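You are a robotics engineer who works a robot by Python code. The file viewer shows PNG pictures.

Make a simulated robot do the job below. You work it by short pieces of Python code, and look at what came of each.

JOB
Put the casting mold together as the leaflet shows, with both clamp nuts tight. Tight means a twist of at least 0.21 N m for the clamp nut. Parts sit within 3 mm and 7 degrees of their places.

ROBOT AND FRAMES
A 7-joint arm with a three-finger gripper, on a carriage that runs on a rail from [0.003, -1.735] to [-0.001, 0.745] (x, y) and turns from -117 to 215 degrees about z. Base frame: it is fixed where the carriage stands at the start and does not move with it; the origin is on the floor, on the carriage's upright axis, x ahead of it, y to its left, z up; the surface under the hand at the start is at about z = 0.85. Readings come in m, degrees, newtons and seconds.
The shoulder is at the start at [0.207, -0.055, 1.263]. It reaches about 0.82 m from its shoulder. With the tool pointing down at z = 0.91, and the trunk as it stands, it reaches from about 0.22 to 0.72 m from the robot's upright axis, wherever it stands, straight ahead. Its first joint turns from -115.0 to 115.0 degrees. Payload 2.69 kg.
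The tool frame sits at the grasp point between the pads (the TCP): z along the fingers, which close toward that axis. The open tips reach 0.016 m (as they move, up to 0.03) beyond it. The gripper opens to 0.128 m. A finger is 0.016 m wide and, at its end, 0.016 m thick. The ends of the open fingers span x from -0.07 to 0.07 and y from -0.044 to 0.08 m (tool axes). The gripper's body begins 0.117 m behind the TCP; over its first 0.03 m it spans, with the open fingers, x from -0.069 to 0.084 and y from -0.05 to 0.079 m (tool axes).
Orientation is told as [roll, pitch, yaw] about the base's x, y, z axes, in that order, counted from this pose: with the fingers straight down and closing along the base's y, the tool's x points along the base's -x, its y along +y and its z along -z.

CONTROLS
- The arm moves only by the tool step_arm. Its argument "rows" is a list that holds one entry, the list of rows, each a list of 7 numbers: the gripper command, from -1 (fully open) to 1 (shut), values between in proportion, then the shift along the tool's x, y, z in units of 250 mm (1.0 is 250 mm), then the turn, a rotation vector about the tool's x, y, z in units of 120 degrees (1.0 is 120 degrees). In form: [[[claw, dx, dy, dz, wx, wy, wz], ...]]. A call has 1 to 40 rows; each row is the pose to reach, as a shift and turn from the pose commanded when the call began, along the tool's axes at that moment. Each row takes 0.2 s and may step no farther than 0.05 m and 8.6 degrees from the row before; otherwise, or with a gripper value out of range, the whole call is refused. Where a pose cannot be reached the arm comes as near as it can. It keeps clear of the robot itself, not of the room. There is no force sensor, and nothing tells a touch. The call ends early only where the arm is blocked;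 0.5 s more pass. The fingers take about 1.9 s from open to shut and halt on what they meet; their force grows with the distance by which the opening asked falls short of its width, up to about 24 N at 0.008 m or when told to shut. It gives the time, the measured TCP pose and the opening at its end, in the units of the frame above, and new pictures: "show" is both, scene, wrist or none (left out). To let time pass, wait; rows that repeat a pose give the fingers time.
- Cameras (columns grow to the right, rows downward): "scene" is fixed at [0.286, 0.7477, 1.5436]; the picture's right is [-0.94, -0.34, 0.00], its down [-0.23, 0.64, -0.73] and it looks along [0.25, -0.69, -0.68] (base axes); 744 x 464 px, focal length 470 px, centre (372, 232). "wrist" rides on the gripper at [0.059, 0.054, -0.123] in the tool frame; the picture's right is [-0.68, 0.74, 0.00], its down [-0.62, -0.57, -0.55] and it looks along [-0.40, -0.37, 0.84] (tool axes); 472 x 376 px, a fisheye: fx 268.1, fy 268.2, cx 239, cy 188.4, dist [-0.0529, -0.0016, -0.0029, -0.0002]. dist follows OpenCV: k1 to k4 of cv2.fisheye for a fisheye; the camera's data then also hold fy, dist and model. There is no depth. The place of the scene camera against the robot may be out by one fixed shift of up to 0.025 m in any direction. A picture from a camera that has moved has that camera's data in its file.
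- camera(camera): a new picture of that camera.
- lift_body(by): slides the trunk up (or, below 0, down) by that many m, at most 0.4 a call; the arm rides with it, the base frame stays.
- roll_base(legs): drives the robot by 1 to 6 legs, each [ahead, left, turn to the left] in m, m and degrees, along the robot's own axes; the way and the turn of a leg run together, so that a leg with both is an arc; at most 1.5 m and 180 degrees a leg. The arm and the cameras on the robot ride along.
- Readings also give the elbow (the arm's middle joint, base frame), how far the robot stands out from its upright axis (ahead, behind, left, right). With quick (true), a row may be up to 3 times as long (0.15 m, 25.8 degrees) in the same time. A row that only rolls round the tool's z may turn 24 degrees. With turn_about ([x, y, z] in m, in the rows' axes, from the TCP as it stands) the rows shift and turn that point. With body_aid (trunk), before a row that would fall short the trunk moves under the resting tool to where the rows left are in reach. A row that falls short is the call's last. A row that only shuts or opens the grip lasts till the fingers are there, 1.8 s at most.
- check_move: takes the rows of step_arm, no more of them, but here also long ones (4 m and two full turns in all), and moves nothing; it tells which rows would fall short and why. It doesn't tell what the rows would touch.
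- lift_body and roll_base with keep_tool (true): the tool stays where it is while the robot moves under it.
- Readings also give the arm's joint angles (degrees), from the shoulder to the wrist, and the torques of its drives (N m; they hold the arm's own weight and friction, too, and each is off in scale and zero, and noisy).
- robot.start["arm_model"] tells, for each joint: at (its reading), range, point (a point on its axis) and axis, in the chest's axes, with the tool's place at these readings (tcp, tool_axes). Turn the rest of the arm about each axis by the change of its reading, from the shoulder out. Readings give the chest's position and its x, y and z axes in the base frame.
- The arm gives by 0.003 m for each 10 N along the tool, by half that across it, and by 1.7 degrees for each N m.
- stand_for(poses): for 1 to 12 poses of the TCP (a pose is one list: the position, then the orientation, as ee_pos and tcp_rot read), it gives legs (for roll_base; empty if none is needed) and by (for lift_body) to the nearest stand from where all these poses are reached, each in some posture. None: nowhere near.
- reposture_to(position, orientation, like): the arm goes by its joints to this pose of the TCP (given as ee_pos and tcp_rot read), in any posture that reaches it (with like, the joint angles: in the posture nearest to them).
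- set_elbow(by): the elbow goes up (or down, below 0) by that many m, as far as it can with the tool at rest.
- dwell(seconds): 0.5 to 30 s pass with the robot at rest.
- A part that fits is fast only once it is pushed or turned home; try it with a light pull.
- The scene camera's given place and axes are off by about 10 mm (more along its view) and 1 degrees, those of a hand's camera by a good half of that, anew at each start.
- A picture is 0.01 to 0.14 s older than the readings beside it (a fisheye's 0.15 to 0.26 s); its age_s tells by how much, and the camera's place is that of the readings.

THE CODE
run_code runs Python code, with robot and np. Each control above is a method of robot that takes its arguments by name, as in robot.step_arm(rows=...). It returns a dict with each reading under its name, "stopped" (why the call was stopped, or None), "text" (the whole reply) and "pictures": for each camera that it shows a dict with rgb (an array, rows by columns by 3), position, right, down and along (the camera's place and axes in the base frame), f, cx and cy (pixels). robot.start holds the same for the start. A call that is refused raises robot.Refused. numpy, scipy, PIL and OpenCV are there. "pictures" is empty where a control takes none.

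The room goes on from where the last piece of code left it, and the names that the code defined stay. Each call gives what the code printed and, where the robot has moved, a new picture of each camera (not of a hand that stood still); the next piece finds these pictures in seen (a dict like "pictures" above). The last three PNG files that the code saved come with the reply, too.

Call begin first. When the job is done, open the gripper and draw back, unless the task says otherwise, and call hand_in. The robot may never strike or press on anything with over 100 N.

Request:
begin()

```text
The code runs in /workdir/runs/start0.
t: 0.0
ee_pos: [0.5926, -0.0085, 1.1112]
tcp_rot: [-0.1, -0.1, 0.0]
finger_gap: 0.1281
joint angles: [20.6, -27.6, 32.1, 95.9, -16.3, 60.8, -9.4]
joint torques: [-0.07, -1.03, -13.41, -5.29, 0.08, 0.04, -0.1]
elbow: [0.3863, -0.034, 1.5098]
trunk travel left (down, up): [-0.9, 0.09]
robot x, y, heading: [0.0023, 0.0014, 0.2]
stands out: [0.672, 0.218, 0.955, 1.945]
chest position: [0.0012, -0.0001, 1.2839]
chest axes: [[1.0, 0.0, 0.0], [0.0, 1.0, 0.0], [0.0, 0.0, 1.0]]
at 0 s; pictures: scene, wrist
```

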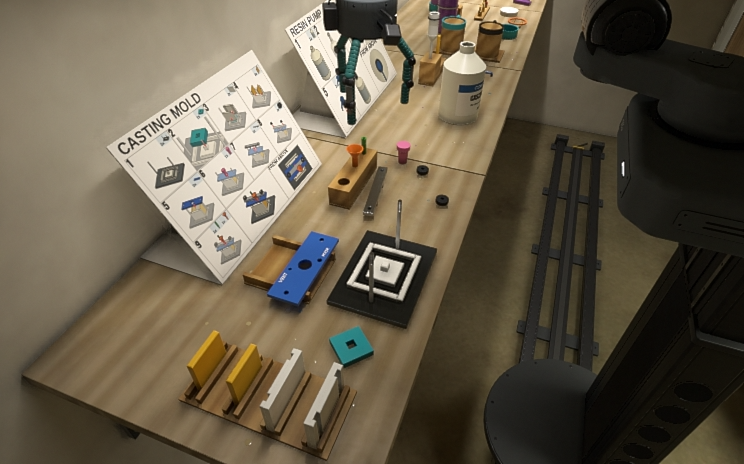

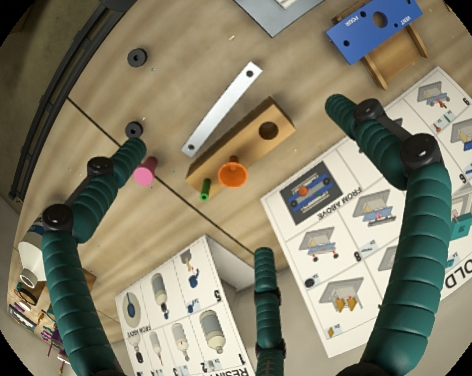

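```python
import numpy as np, cv2, json
from PIL import Image
s=robot.start
for k,v in s.items():
    if k!='pictures': print(k, v)
for c,p in s['pictures'].items():
    print(c,{k:v for k,v in p.items() if k!='rgb'})
im=s['pictures']['scene']['rgb']
def crop(im,x0,y0,x1,y1,sc,name):
    c=im[y0:y1,x0:x1]
    c=cv2.resize(c,None,fx=sc,fy=sc,interpolation=cv2.INTER_CUBIC)
    Image.fromarray(c).save(name)
crop(im,100,40,330,290,5,'a.png')
crop(im,170,120,470,464,4,'b.png')
```

```text
stopped None
text t: 0.0
ee_pos: [0.5926, -0.0085, 1.1112]
tcp_rot: [-0.1, -0.1, 0.0]
finger_gap: 0.1281
joint angles: [20.6, -27.6, 32.1, 95.9, -16.3, 60.8, -9.4]
joint torques: [-0.07, -1.03, -13.41, -5.29, 0.08, 0.04, -0.1]
elbow: [0.3863, -0.034, 1.5098]
trunk travel left (down, up): [-0.9, 0.09]
robot x, y, heading: [0.0023, 0.0014, 0.2]
stands out: [0.672, 0.218, 0.955, 1.945]
chest position: [0.0012, -0.0001, 1.2839]
chest axes: [[1.0, 0.0, 0.0], [0.0, 1.0, 0.0], [0.0, 0.0, 1.0]]
t 0.0
ee_pos [0.5926, -0.0085, 1.1112]
tcp_rot [-0.1, -0.1, 0.0]
finger_gap 0.1281
joint angles [20.6, -27.6, 32.1, 95.9, -16.3, 60.8, -9.4]
joint torques [-0.07, -1.03, -13.41, -5.29, 0.08, 0.04, -0.1]
elbow [0.3863, -0.034, 1.5098]
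trunk travel left (down, up) [-0.9, 0.09]
robot x, y, heading [0.0023, 0.0014, 0.2]
stands out [0.672, 0.218, 0.955, 1.945]
chest position [0.0012, -0.0001, 1.2839]
chest axes [[1.0, 0.0, 0.0], [0.0, 1.0, 0.0], [0.0, 0.0, 1.0]]
arm_model {'at': [20.64, -27.6, 32.14, 95.91, -16.35, 60.77, -9.39], 'range': [[-112.0, 112.0], [-135.0, 135.0], [-18.0, 155.0], [2.0, 147.0], [-164.0, 164.0], [-164.0, 164.0], [-172.0, 172.0]], 'point': [[0.06, 0.0, -0.1], [0.2069, -0.0553, -0.02], [0.2069, -0.0553, 0.0], [0.3881, -0.0332, 0.2245], [0.4679, -0.0235, 0.2062], [0.5918, -0.0084, 0.1085], [0.5918, -0.0084, 0.0385]], 'axis': [[0.0, 0.0, -1.0], [0.0, 0.0, -1.0], [-0.1212, 0.9926, 0.0], [-0.1212, 0.9926, 0.0], [0.7817, 0.0954, -0.6163], [0.1412, 0.8543, -0.5002], [0.0, 0.0, -1.0]], 'slides': [False, False, False, False, False, False, False], 'tcp': [0.5918, -0.0084, -0.1715], 'tool_axes': [[-1.0, -0.0001, 0.0], [-0.0001, 1.0, 0.0], [0.0, 0.0, -1.0]]}
scene {'position': array([0.286 , 0.7477, 1.5436]), 'right': array([-0.939, -0.344,  0.   ]), 'down': array([-0.2343,  0.6394, -0.7324]), 'along': array([ 0.252 , -0.6876, -0.6809]), 'f': 470.3, 'cx': 372.0, 'cy': 232.0, 'age_s': 0.016}
wrist {'position': array([0.533 , 0.0464, 1.235 ]), 'right': array([6.769e-01, 7.361e-01, 2.000e-04]), 'down': array([ 0.6152, -0.566 ,  0.5488]), 'along': array([ 0.4041, -0.3714, -0.836 ]), 'f': 268.1, 'cx': 239.0, 'cy': 188.4, 'fy': 268.2, 'dist': array([-0.0529, -0.0016, -0.0029, -0.0002]), 'model': 'fisheye', 'age_s': 0.18}
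at 0 s; pictures: a.png, b.png
```

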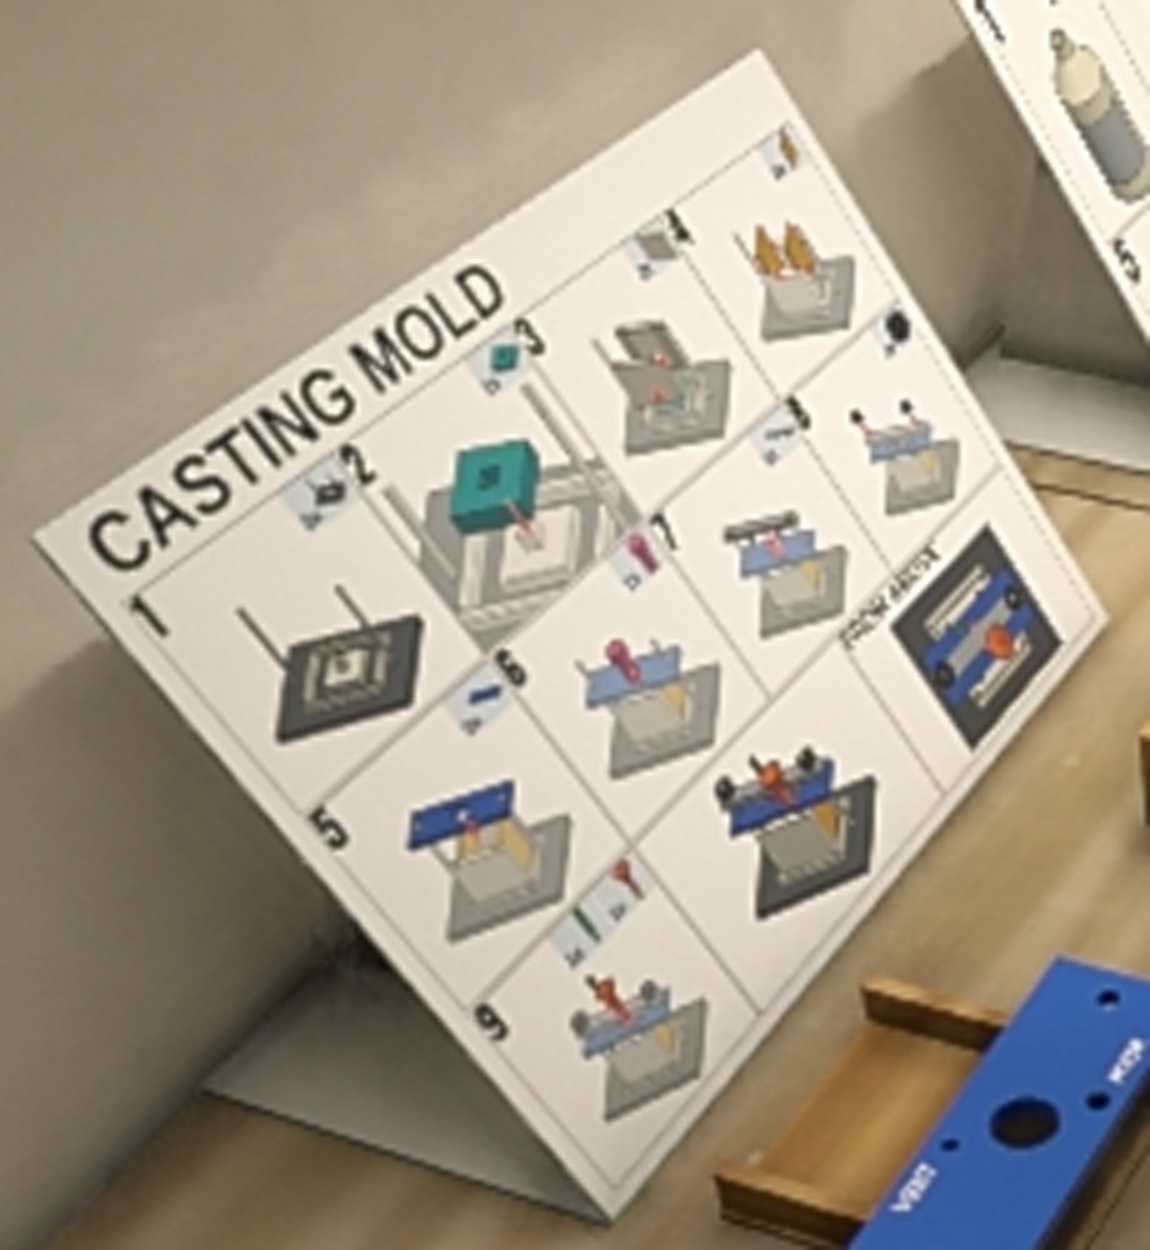

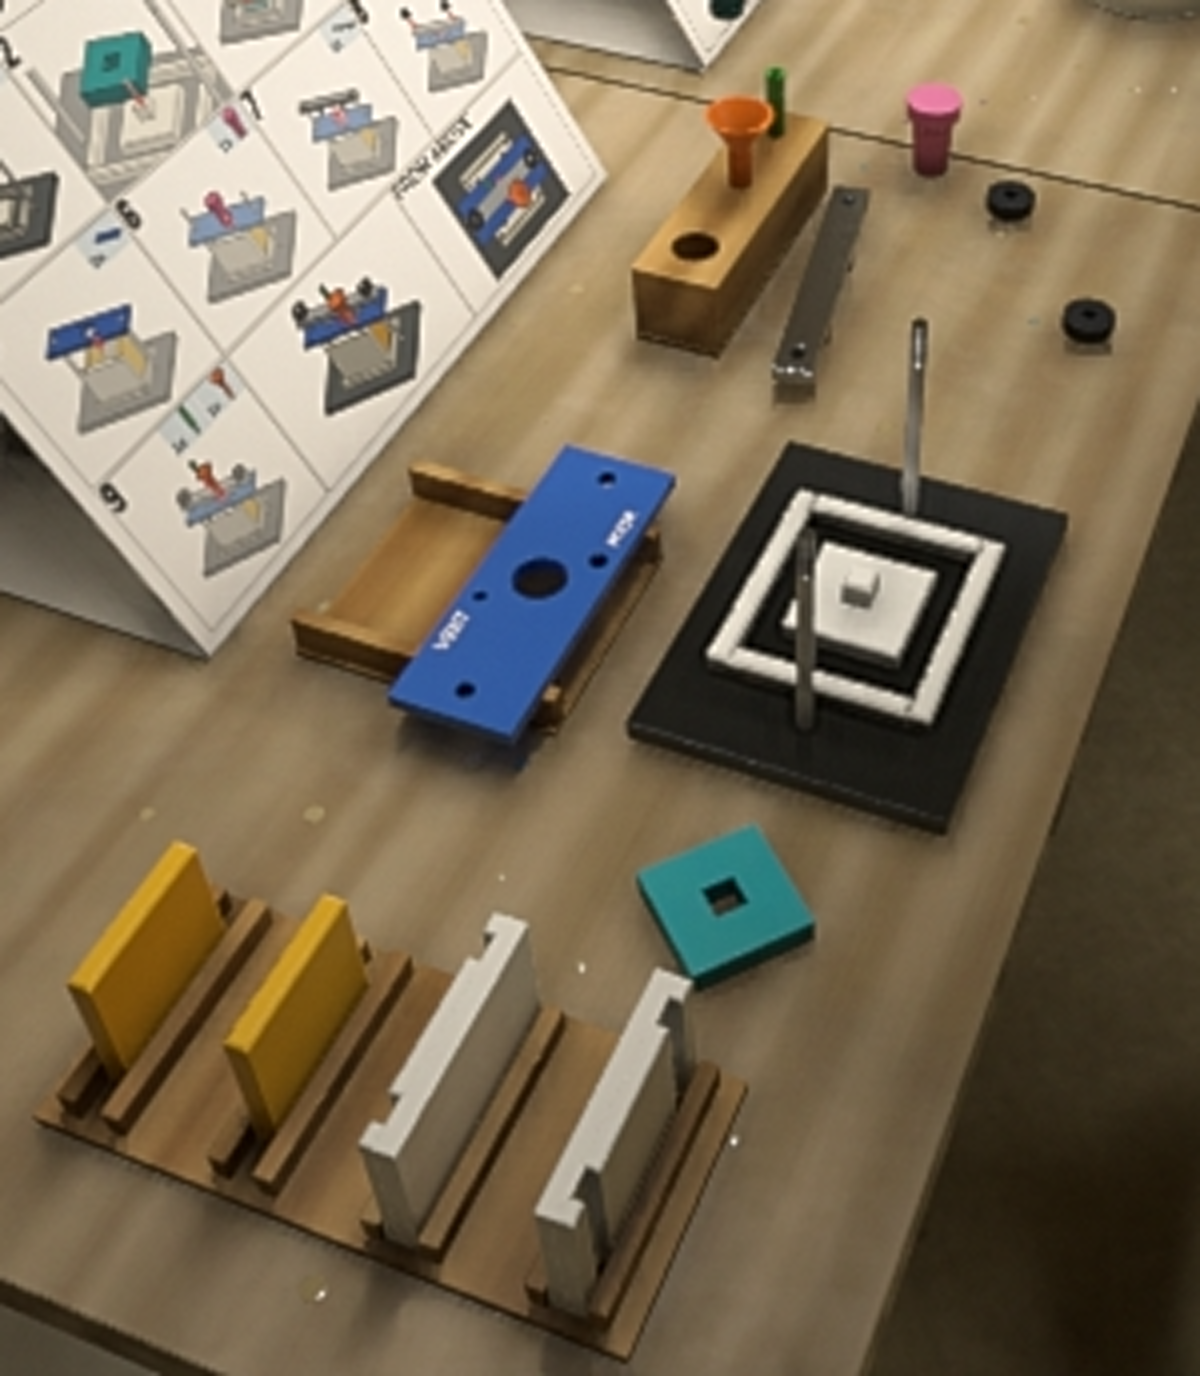

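```python
import time, os
lib = r'''
import numpy as np, cv2, time
from PIL import Image
from scipy.spatial.transform import Rotation as Rot
R0=np.diag([-1.,1.,-1.])
def rpy2R(rpy):
    return Rot.from_euler('xyz',rpy,degrees=True).as_matrix()@R0
def R2rpy(R):
    return Rot.from_matrix(R@R0.T).as_euler('xyz',degrees=True)
def crop(im,x0,y0,x1,y1,sc,name=None):
    c=im[max(y0,0):y1,max(x0,0):x1]
    c=cv2.resize(c,None,fx=sc,fy=sc,interpolation=cv2.INTER_CUBIC)
    if name: Image.fromarray(c).save(name)
    return c
def camR(p):
    M=np.stack([p['right'],p['down'],p['along']],1)
    U,_,Vt=np.linalg.svd(M); return U@Vt
def ray(p,u,v):
    x=(u-p['cx'])/p['f']; y=(v-p['cy'])/p.get('fy',p['f'])
    if p.get('model')=='fisheye':
        td=np.hypot(x,y); k=p['dist']; t=td
        for i in range(20):
            t2=t*t
            f=t*(1+k[0]*t2+k[1]*t2**2+k[2]*t2**3+k[3]*t2**4)-td
            df=1+3*k[0]*t2+5*k[1]*t2**2+7*k[2]*t2**3+9*k[3]*t2**4
            t-=f/df
        d=np.array([np.sin(t)*x/max(td,1e-9),np.sin(t)*y/max(td,1e-9),np.cos(t)])
    else:
        d=np.array([x,y,1.]); d/=np.linalg.norm(d)
    return camR(p)@d
def hit(p,u,v,z):
    d=ray(p,u,v); o=np.array(p['position'])
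    return o+d*(z-o[2])/d[2]
def proj(p,X):
    X=np.asarray(X,float)
    c=(X-np.array(p['position']))@camR(p)
    if p.get('model')=='fisheye':
        r=np.hypot(c[...,0],c[...,1]); t=np.arctan2(r,c[...,2]); k=p['dist']; t2=t*t
        td=t*(1+k[0]*t2+k[1]*t2**2+k[2]*t2**3+k[3]*t2**4)
        s=td/np.maximum(r,1e-12)
        return np.stack([p['cx']+p['f']*c[...,0]*s,p['cy']+p['fy']*c[...,1]*s],-1)
    return np.stack([p['cx']+p['f']*c[...,0]/c[...,2],p['cy']+p['f']*c[...,1]/c[...,2]],-1)
def tri(obs):
    A=np.zeros((3,3)); b=np.zeros(3)
    for p,u,v in obs:
        d=ray(p,u,v); M=np.eye(3)-np.outer(d,d); A+=M; b+=M@np.array(p['position'])
    X=np.linalg.solve(A,b)
    return X,[np.round(proj(p,X)-[u,v],1) for p,u,v in obs]
def rectify(p,origin,ex,ey,w,h,res,interp=cv2.INTER_CUBIC):
    # picture of plane: origin + ex*col*res + ey*row*res
    cols,rows=np.meshgrid(np.arange(int(w/res)),np.arange(int(h/res)))
    X=np.array(origin)+cols[...,None]*res*np.array(ex)+rows[...,None]*res*np.array(ey)
    uv=proj(p,X).astype(np.float32)
    return cv2.remap(p['rgb'],uv[...,0],uv[...,1],interp)
def save(im,name): Image.fromarray(im).save(name)
'''
open('lib.py','w').write(lib); exec(lib)
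sc0=s['pictures']['scene']; w0=s['pictures']['wrist']
for n,(u,v),z in [('base c1',(327,304),.85),('base c2',(406,328),.85),('base c3',(437,249),.86),('base c4',(367,231),.86),('teal',(351,344),.862),('blue',(305,264),.88),('pink',(403,163),.85),('nut1',(423,170),.86),('nut2',(442,200),.86),('leaf bl',(222,284),.85),('leaf br',(322,164),.85),('rack',(326,459),.85),('rack2',(180,400),.85),('rack3',(356,391),.85)]:
    print(n,hit(sc0,u,v,z).round(3))
print(tri([(sc0,355,149),(w0,233,174)]))
print(tri([(sc0,403,146),(w0,144,175)]))
print(tri([(sc0,442,200),(w0,137,57)]))
print(tri([(sc0,305,264),(w0,380,19)]))
print(tri([(sc0,322,164),(w0,261,199)]))
print(tri([(sc0,251,50),(w0,329,356)]))
crop(w0['rgb'],0,0,472,376,3,'a.png')
crop(sc0['rgb'],300,0,450,140,6,'b.png')
```

```text
base c1 [0.554 0.261 0.85 ]
base c2 [0.4   0.262 0.85 ]
base c3 [0.396 0.06  0.86 ]
base c4 [0.55  0.058 0.86 ]
teal [0.476 0.333 0.862]
blue [0.622 0.207 0.88 ]
pink [ 0.557 -0.225  0.85 ]
nut1 [ 0.498 -0.199  0.86 ]
nut2 [ 0.425 -0.1    0.86 ]
leaf bl [0.764 0.286 0.85 ]
leaf br [ 0.751 -0.149  0.85 ]
rack [0.441 0.516 0.85 ]
rack2 [0.692 0.513 0.85 ]
rack3 [0.439 0.404 0.85 ]
(array([ 0.62909942, -0.05904067,  0.98042263]), [array([-3.5, -1.3]), array([-5.6, -4.8])])
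(array([ 0.56233684, -0.18056282,  0.92493034]), [array([-6.1,  0.6]), array([-9.3, -3.4])])
(array([ 0.43592214, -0.08136035,  0.86496268]), [array([-6.5,  2. ]), array([-9.7, -1.8])])
(array([0.62011201, 0.2184071 , 0.89435467]), [array([-2.5, -0.9]), array([-2.8, -2.5])])
(array([ 0.72654635, -0.09091052,  0.89763328]), [array([-2.2, -1.4]), array([-2.6, -3. ])])
(array([ 0.87321294, -0.10272514,  1.13093019]), [array([0.9, 6.1]), array([-0.5,  8.1])])
at 0 s; pictures: a.png, b.png
```

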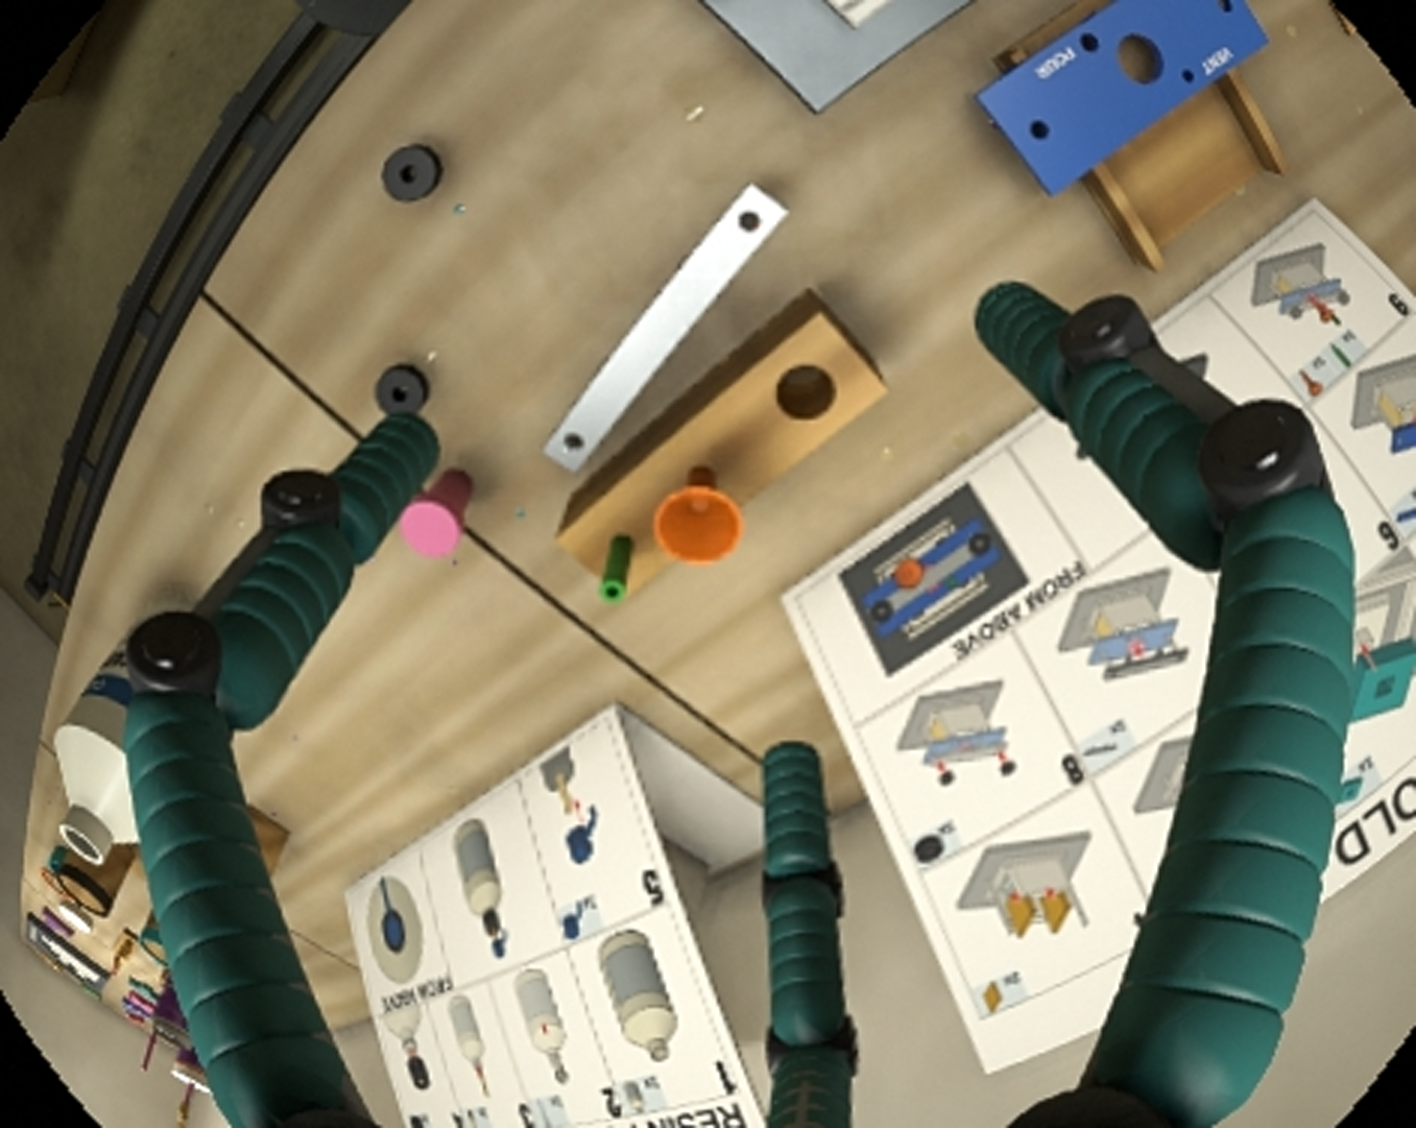

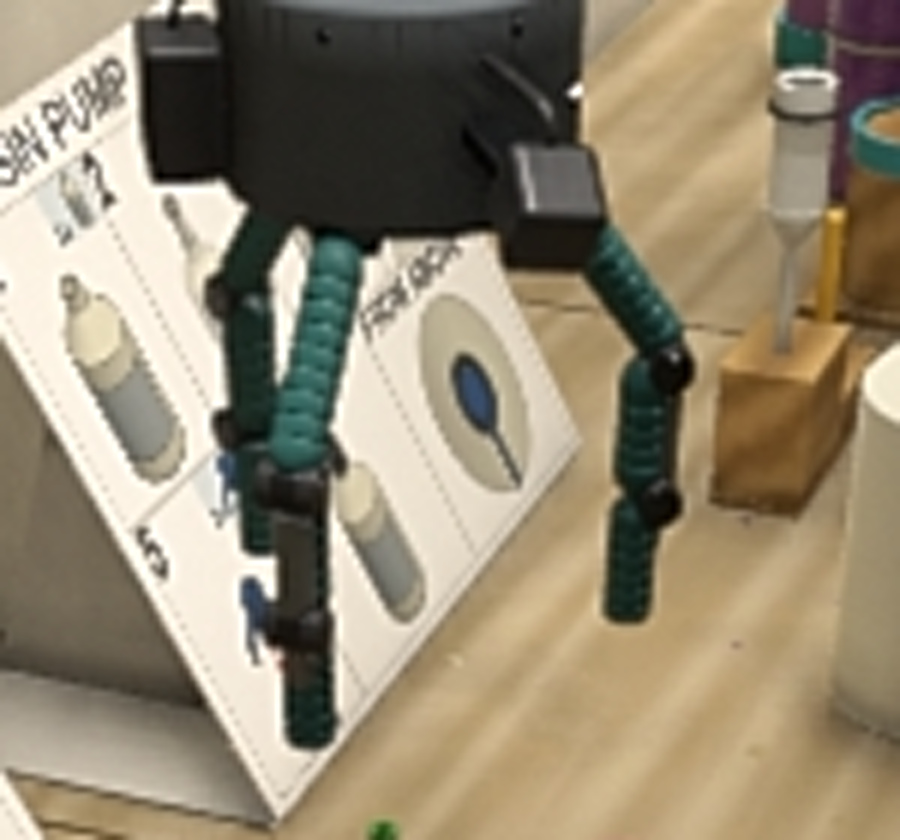

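```python
lib2=r'''
class St: pass
S=St()
LOG=[]
def upd(r):
    S.r=r; S.p=np.array(r['ee_pos'],float); S.R=rpy2R(r['tcp_rot']); S.gap=r['finger_gap']
    S.q=np.array(r['joint angles']); S.tau=np.array(r['joint torques'])
def brief(r):
    print('t',r['t'],'p',r['ee_pos'],'rot',r['tcp_rot'],'gap',r['finger_gap'],'q',r['joint angles'],'stopped',r['stopped'])
def mkrows(p0,Ra,way,g,step=0.03,astep=6.):
    rows=[]; pp=p0; Rp=Ra
    for (p1,R1) in way:
        d=np.linalg.norm(p1-pp); rv=Rot.from_matrix(Rp.T@R1).as_rotvec(); a=np.degrees(np.linalg.norm(rv))
        n=int(max(1,np.ceil(d/step-1e-6),np.ceil(a/astep-1e-6)))
        for i in range(1,n+1):
            f=i/n; p=pp+(p1-pp)*f; R=Rp@Rot.from_rotvec(rv*f).as_matrix()
            dp=Ra.T@(p-p0)/0.25; w=np.degrees(Rot.from_matrix(Ra.T@R).as_rotvec())/120
            rows.append([float(g)]+[float(x) for x in dp]+[float(x) for x in w])
        pp=p1; Rp=R1
    return rows
def asR(R):
    if R is None: return S.cR
    R=np.asarray(R,float)
    if R.shape==(): return rpy2R([0,0,float(R)])
    if R.shape==(3,): return rpy2R(R)
    return R
def sync():
    S.cp=S.p.copy(); S.cR=S.R.copy()
def go(p=None,R=None,g=None,step=0.03,astep=6.,show=None,quiet=False,**kw):
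    # commanded pose is tracked in S.cp,S.cR
    p=S.cp.copy() if p is None else np.asarray(p,float); R=asR(R)
    if g is not None: S.g=g
    d=np.linalg.norm(p-S.cp); rv=Rot.from_matrix(S.cR.T@R).as_rotvec(); a=np.degrees(np.linalg.norm(rv))
    n=int(max(1,np.ceil(d/step-1e-6),np.ceil(a/astep-1e-6)))
    k=int(np.ceil(max(n/39,a/150)))
    p0=S.cp.copy(); Ra=S.cR.copy()
    for j in range(1,k+1):
        pj=p0+(p-p0)*j/k; Rj=Ra@Rot.from_rotvec(rv*j/k).as_matrix()
        rows=mkrows(S.cp,S.cR,[(pj,Rj)],S.g,step,astep)
        a2=dict(kw)
        if show and j==k: a2['show']=show
        r=robot.step_arm(rows=[rows],**a2); upd(r)
        LOG.append((r['t'],pj,Rj,S.g,r['text']))
        if r['stopped']:
            print('STOPPED',r['text']); sync(); return r
        S.cp=pj; S.cR=Rj
    if not quiet:
        e=(S.p-S.cp)*1000; ea=np.degrees(Rot.from_matrix(S.R@S.cR.T).as_rotvec())
        print('t%.1f'%r['t'],'p',r['ee_pos'],'rot',r['tcp_rot'],'gap',r['finger_gap'],'err',e.round(1),ea.round(1),'q',r['joint angles'])
    return r
def chk(way):
    way=[(np.asarray(p,float),asR(R)) for p,R in way]
    rows=mkrows(S.cp,S.cR,way,S.g,10,90)
    r=robot.check_move(rows=[rows]); print(r['text']); return r
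PICS={}
def snap(name,cam='wrist'):
    r=robot.camera(camera=cam); p=r['pictures'][cam]
    p=dict(p); p['tp']=S.p.copy(); p['tR']=S.R.copy(); p['gap']=S.gap; p['cp']=S.cp.copy(); p['cR']=S.cR.copy()
    PICS[name]=p; return p
'''
open('lib2.py','w').write(lib2); exec(lib2)
upd(robot.start); sync(); S.g=-1
Rl=Rot.from_euler('y',-25,degrees=True).as_matrix()@rpy2R([0,0,42.6])
print(R2rpy(Rl), Rl@np.array([-.4,-.37,.84]), Rl@np.array([0.059,0.054,-0.123]))
chk([([0.68,0.08,1.11],Rl),([0.68,0.2,1.11],Rl),([0.68,-0.02,1.11],Rl)])
```

```text
[-17.51738695 -18.12481496  45.41544683] [ 0.84883099 -0.00160553 -0.53102106] [-0.12446948 -0.00018644  0.07767441]
every row is in reach
at 0 s; pictures: scene, wrist
```

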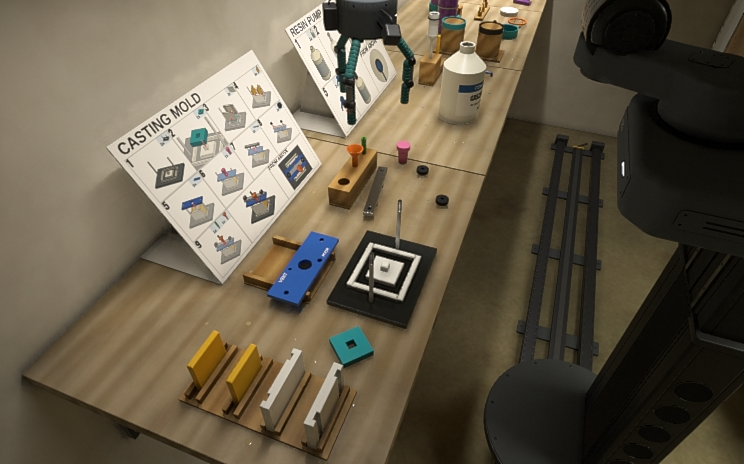

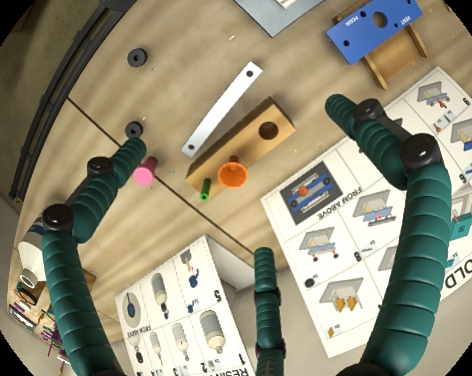

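```python
go([0.67,0.08,1.11],Rl)
p=snap('L1')
crop(np.ascontiguousarray(p['rgb'][::-1,::-1]),0,0,472,376,3,'a.png')
```

```text
t3.0 p [0.6696, 0.0793, 1.1108] rot [-17.5, -18.1, 45.3] gap 0.1281 err [-0.4 -0.7  0.8] [-0.   0.  -0.1] q [17.9, -38.6, 31.3, 105.6, -30.3, 24.7, -7.5]
at 3 s; pictures: scene, wrist, a.png
```

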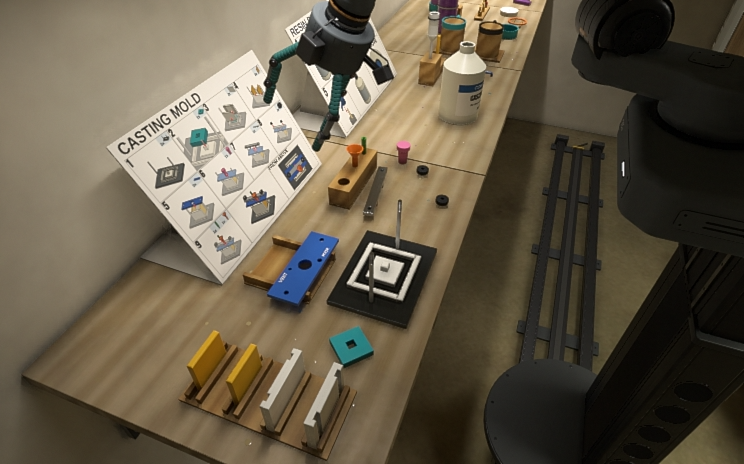

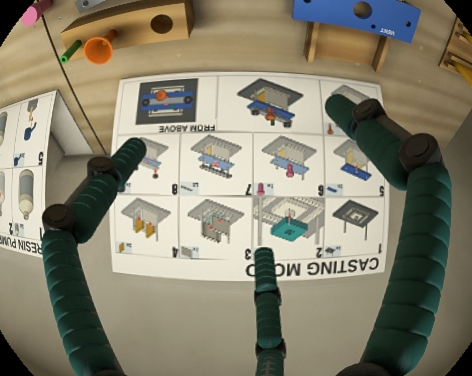

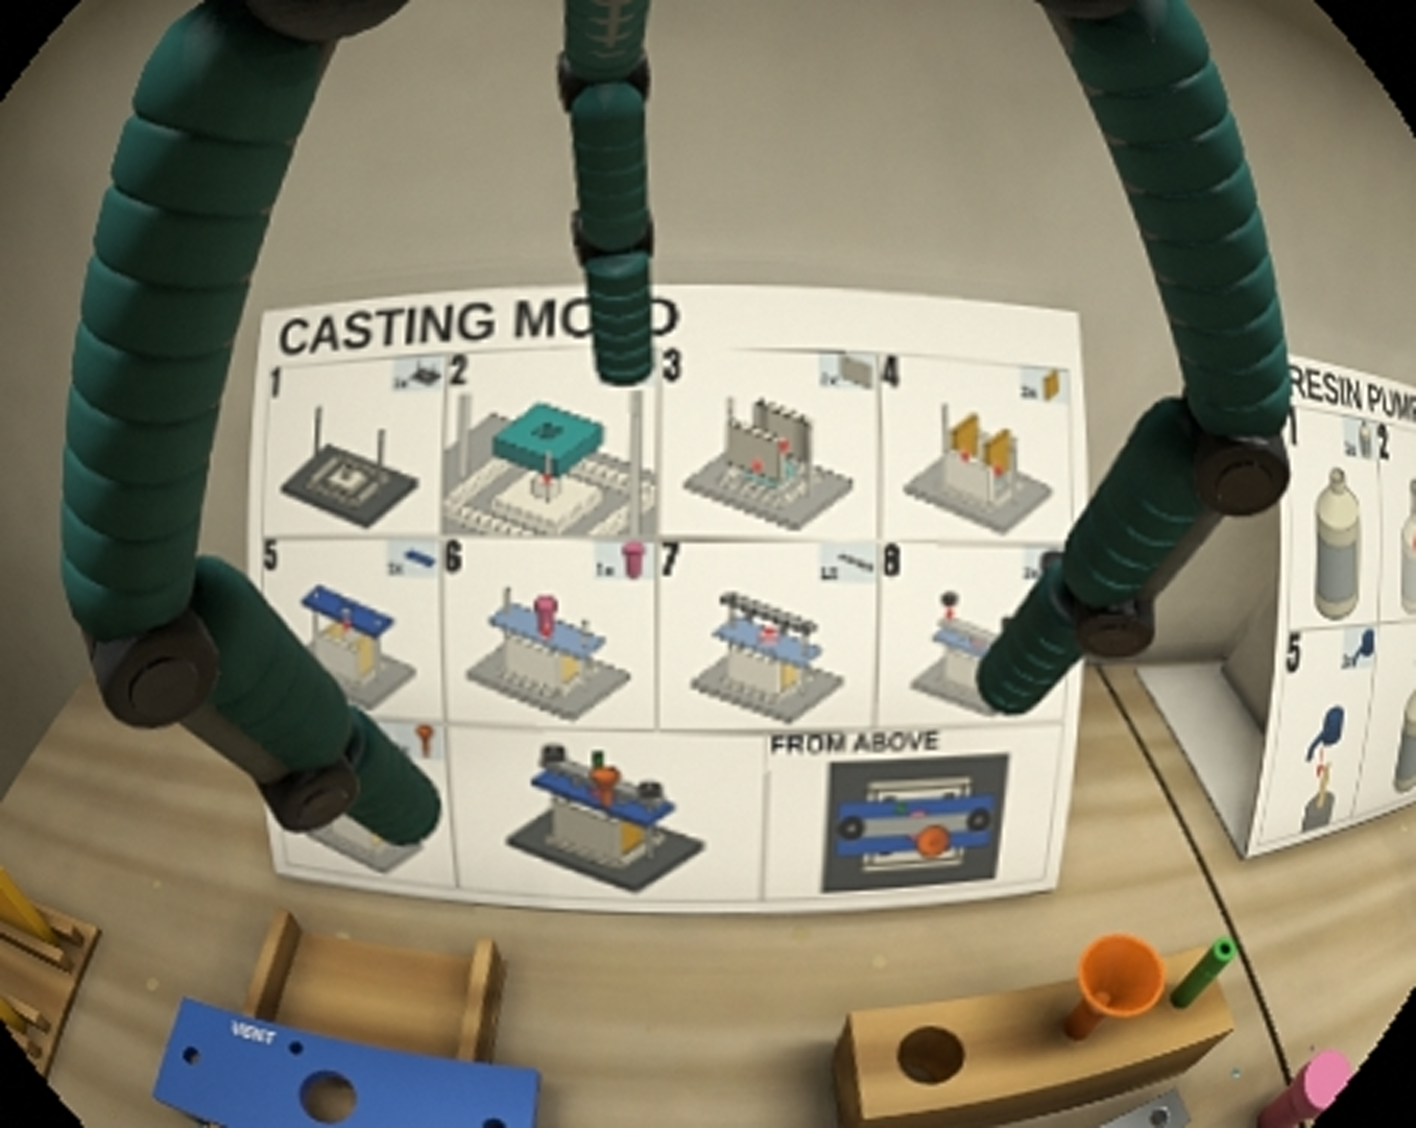

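```python
L1=PICS['L1']
print(tri([(w0,261,199.5),(L1,119,79)]))
print(tri([(w0,329,357),(L1,111,272)]))
print(tri([(w0,438,66),(L1,379,84)]))
print(tri([(w0,233,174),(L1,98,50)]))
print(tri([(w0,268.5,131),(L1,161.5,24)]))
print(tri([(w0,380,19),(L1,362,10)]))
```

```text
(array([ 0.7724992 , -0.11941433,  0.83185157]), [array([-0.4, -0.3]), array([0.2, 0.5])])
(array([ 0.91239383, -0.11549593,  1.1081219 ]), [array([1. , 0.3]), array([-0.8, -0.8])])
(array([0.8406656 , 0.39341065, 0.7287995 ]), [array([ 0.1, -0. ]), array([-0.2, -0.1])])
(array([ 0.65973447, -0.0795079 ,  0.9298801 ]), [array([0.7, 0.6]), array([-0.3, -0.9])])
(array([ 0.66624251, -0.01666018,  0.86819287]), [array([0.3, 0.3]), array([-0.1, -0.4])])
(array([0.65529742, 0.27633146, 0.78430049]), [array([0.1, 0.1]), array([-0. , -0.1])])
at 3 s; pictures: none, as the robot has not moved
```

```python
pts={'L2':[0.735,0.02,1.06],'L3':[0.735,0.16,1.06],'L4':[0.705,0.16,1.0],'L5':[0.705,0.02,1.02]}
chk([(v,Rl) for v in pts.values()])
for k in ['L2','L3']:
    go(pts[k],Rl); p=snap(k)
    crop(np.ascontiguousarray(p['rgb'][::-1,::-1]),60,40,412,340,4,k+'.png')
```

```text
every row is in reach
t4.8 p [0.7333, 0.0205, 1.0605] rot [-17.5, -18.1, 45.5] gap 0.1281 err [-1.7  0.5  0.5] [-0.   0.   0.1] q [21.5, -32.3, 45.8, 90.4, -19.2, 22.9, -26.0]
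t6.4 p [0.7334, 0.1594, 1.06] rot [-17.5, -18.1, 45.4] gap 0.1281 err [-1.6 -0.6  0. ] [-0.  0. -0.] q [6.9, -31.1, 49.3, 82.7, -30.5, 31.1, -8.0]
at 6 s; pictures: scene, wrist, L2.png, L3.png
```

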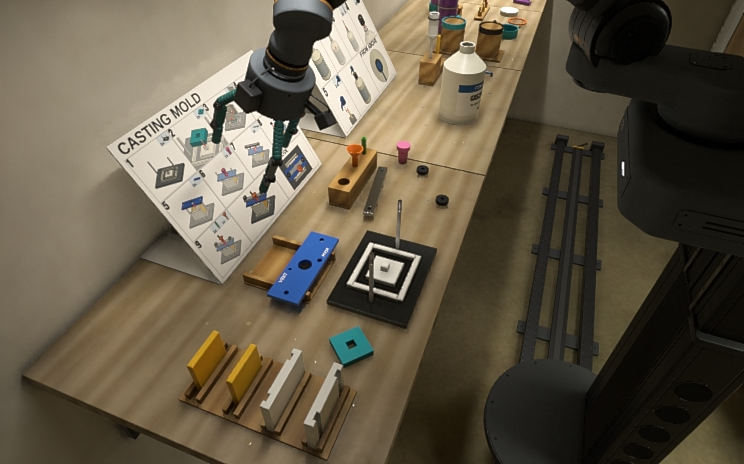

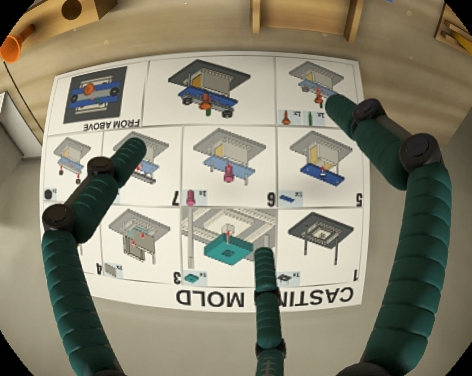

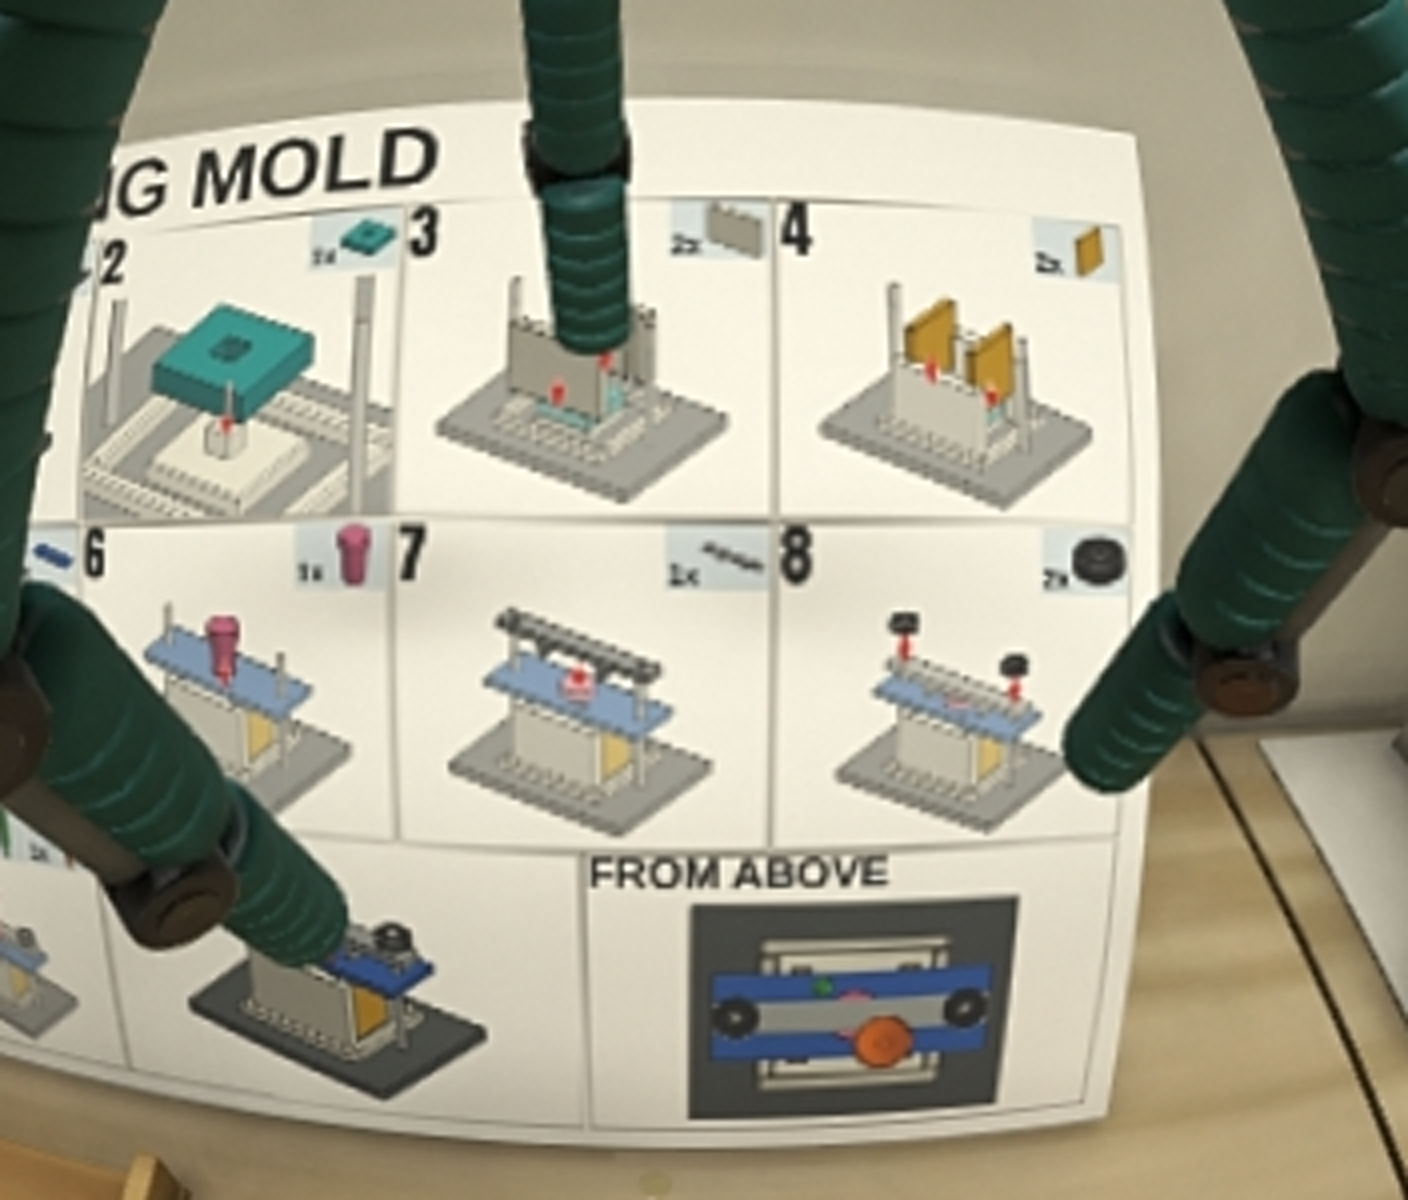

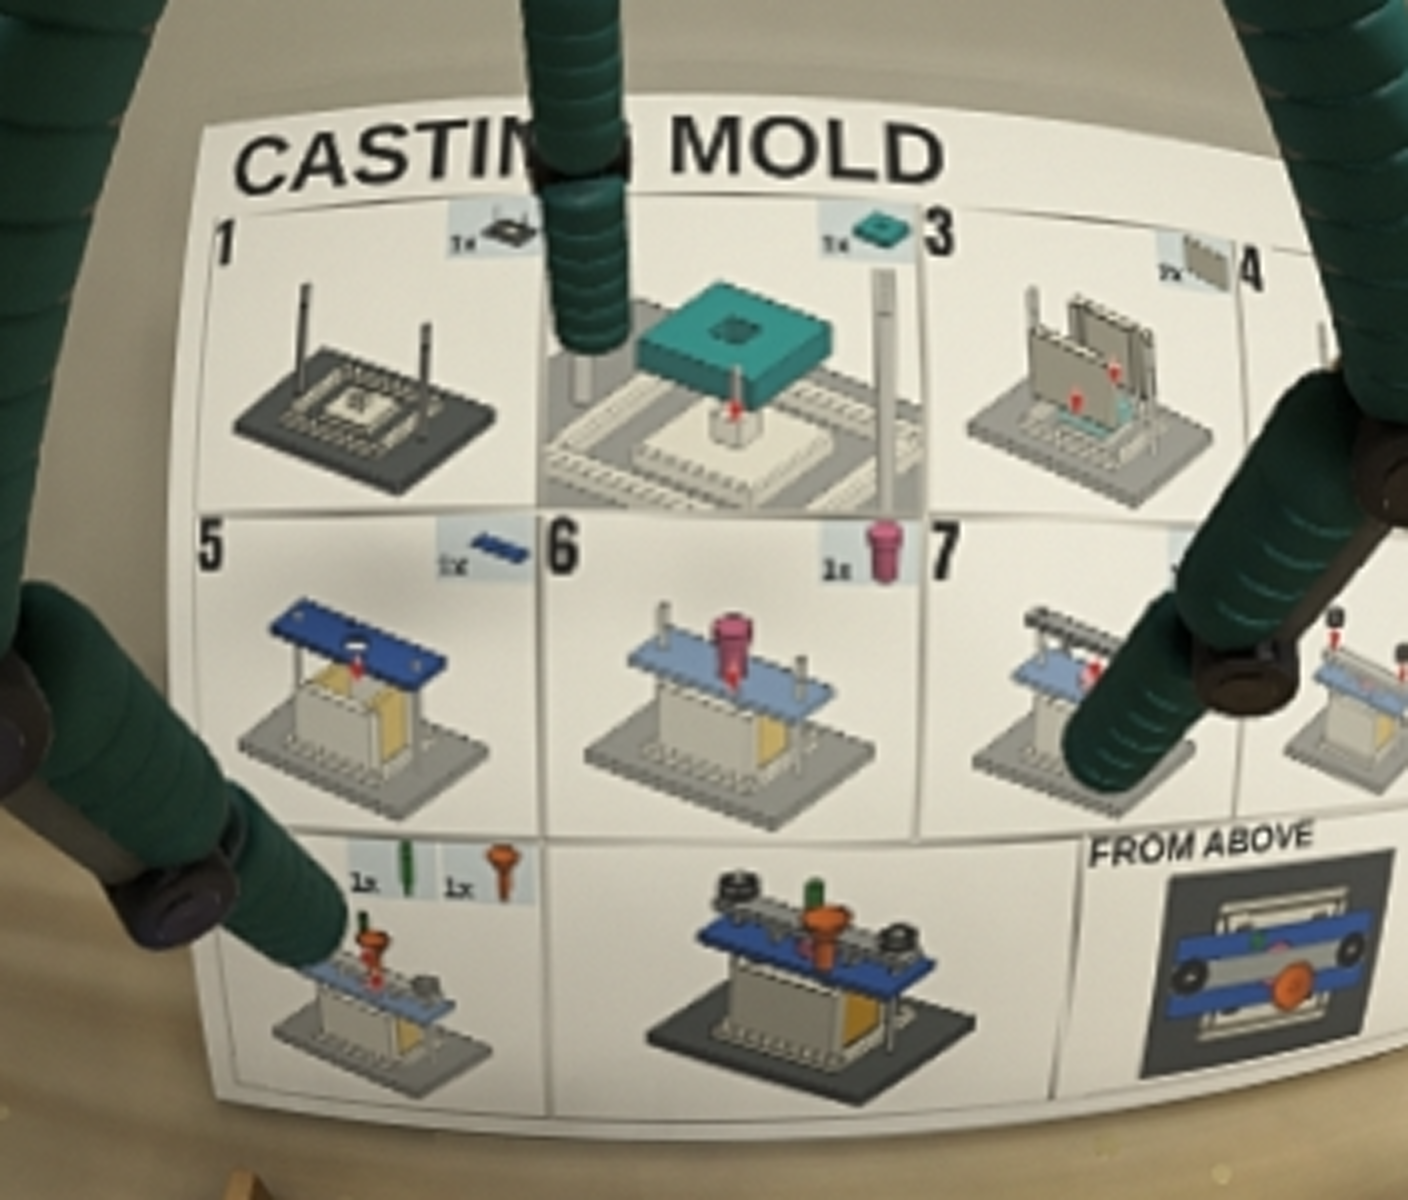

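```python
go([0.715,0.20,1.02],Rl); p=snap('L4')
crop(np.ascontiguousarray(p['rgb'][::-1,::-1]),100,40,372,300,5,'L4.png')
go([0.715,0.02,1.03],Rl); p=snap('L5')
crop(np.ascontiguousarray(p['rgb'][::-1,::-1]),100,40,372,300,5,'L5.png')
go([0.62,0.1,1.10],Rl)
go([0.5,0.16,1.07],42.6); p=snap('B1')
crop(p['rgb'],0,0,472,376,3,'a.png')
```

```text
t7.2 p [0.7146, 0.2004, 1.0203] rot [-17.5, -18.1, 45.3] gap 0.1281 err [-0.4  0.4  0.3] [-0.   0.  -0.1] q [4.5, -33.7, 53.9, 84.0, -38.6, 26.9, 7.2]
t9.1 p [0.7152, 0.0198, 1.0292] rot [-17.5, -18.2, 45.4] gap 0.1281 err [ 0.2 -0.2 -0.8] [ 0.1 -0.  -0. ] q [20.5, -31.4, 47.0, 97.8, -26.2, 13.3, -13.6]
t10.6 p [0.6197, 0.099, 1.0996] rot [-17.4, -18.1, 45.4] gap 0.1281 err [-0.3 -1.  -0.4] [0.1 0.1 0. ] q [20.0, -47.6, 27.8, 115.9, -45.1, 20.6, 16.0]
t12.0 p [0.5001, 0.161, 1.0704] rot [0.1, 0.1, 42.5] gap 0.1281 err [0.1 1.  0.4] [ 0.   0.1 -0.1] q [11.3, -45.1, 30.1, 112.4, -11.2, 43.7, -20.1]
at 12 s; pictures: scene, wrist, L4.png, L5.png, a.png
```

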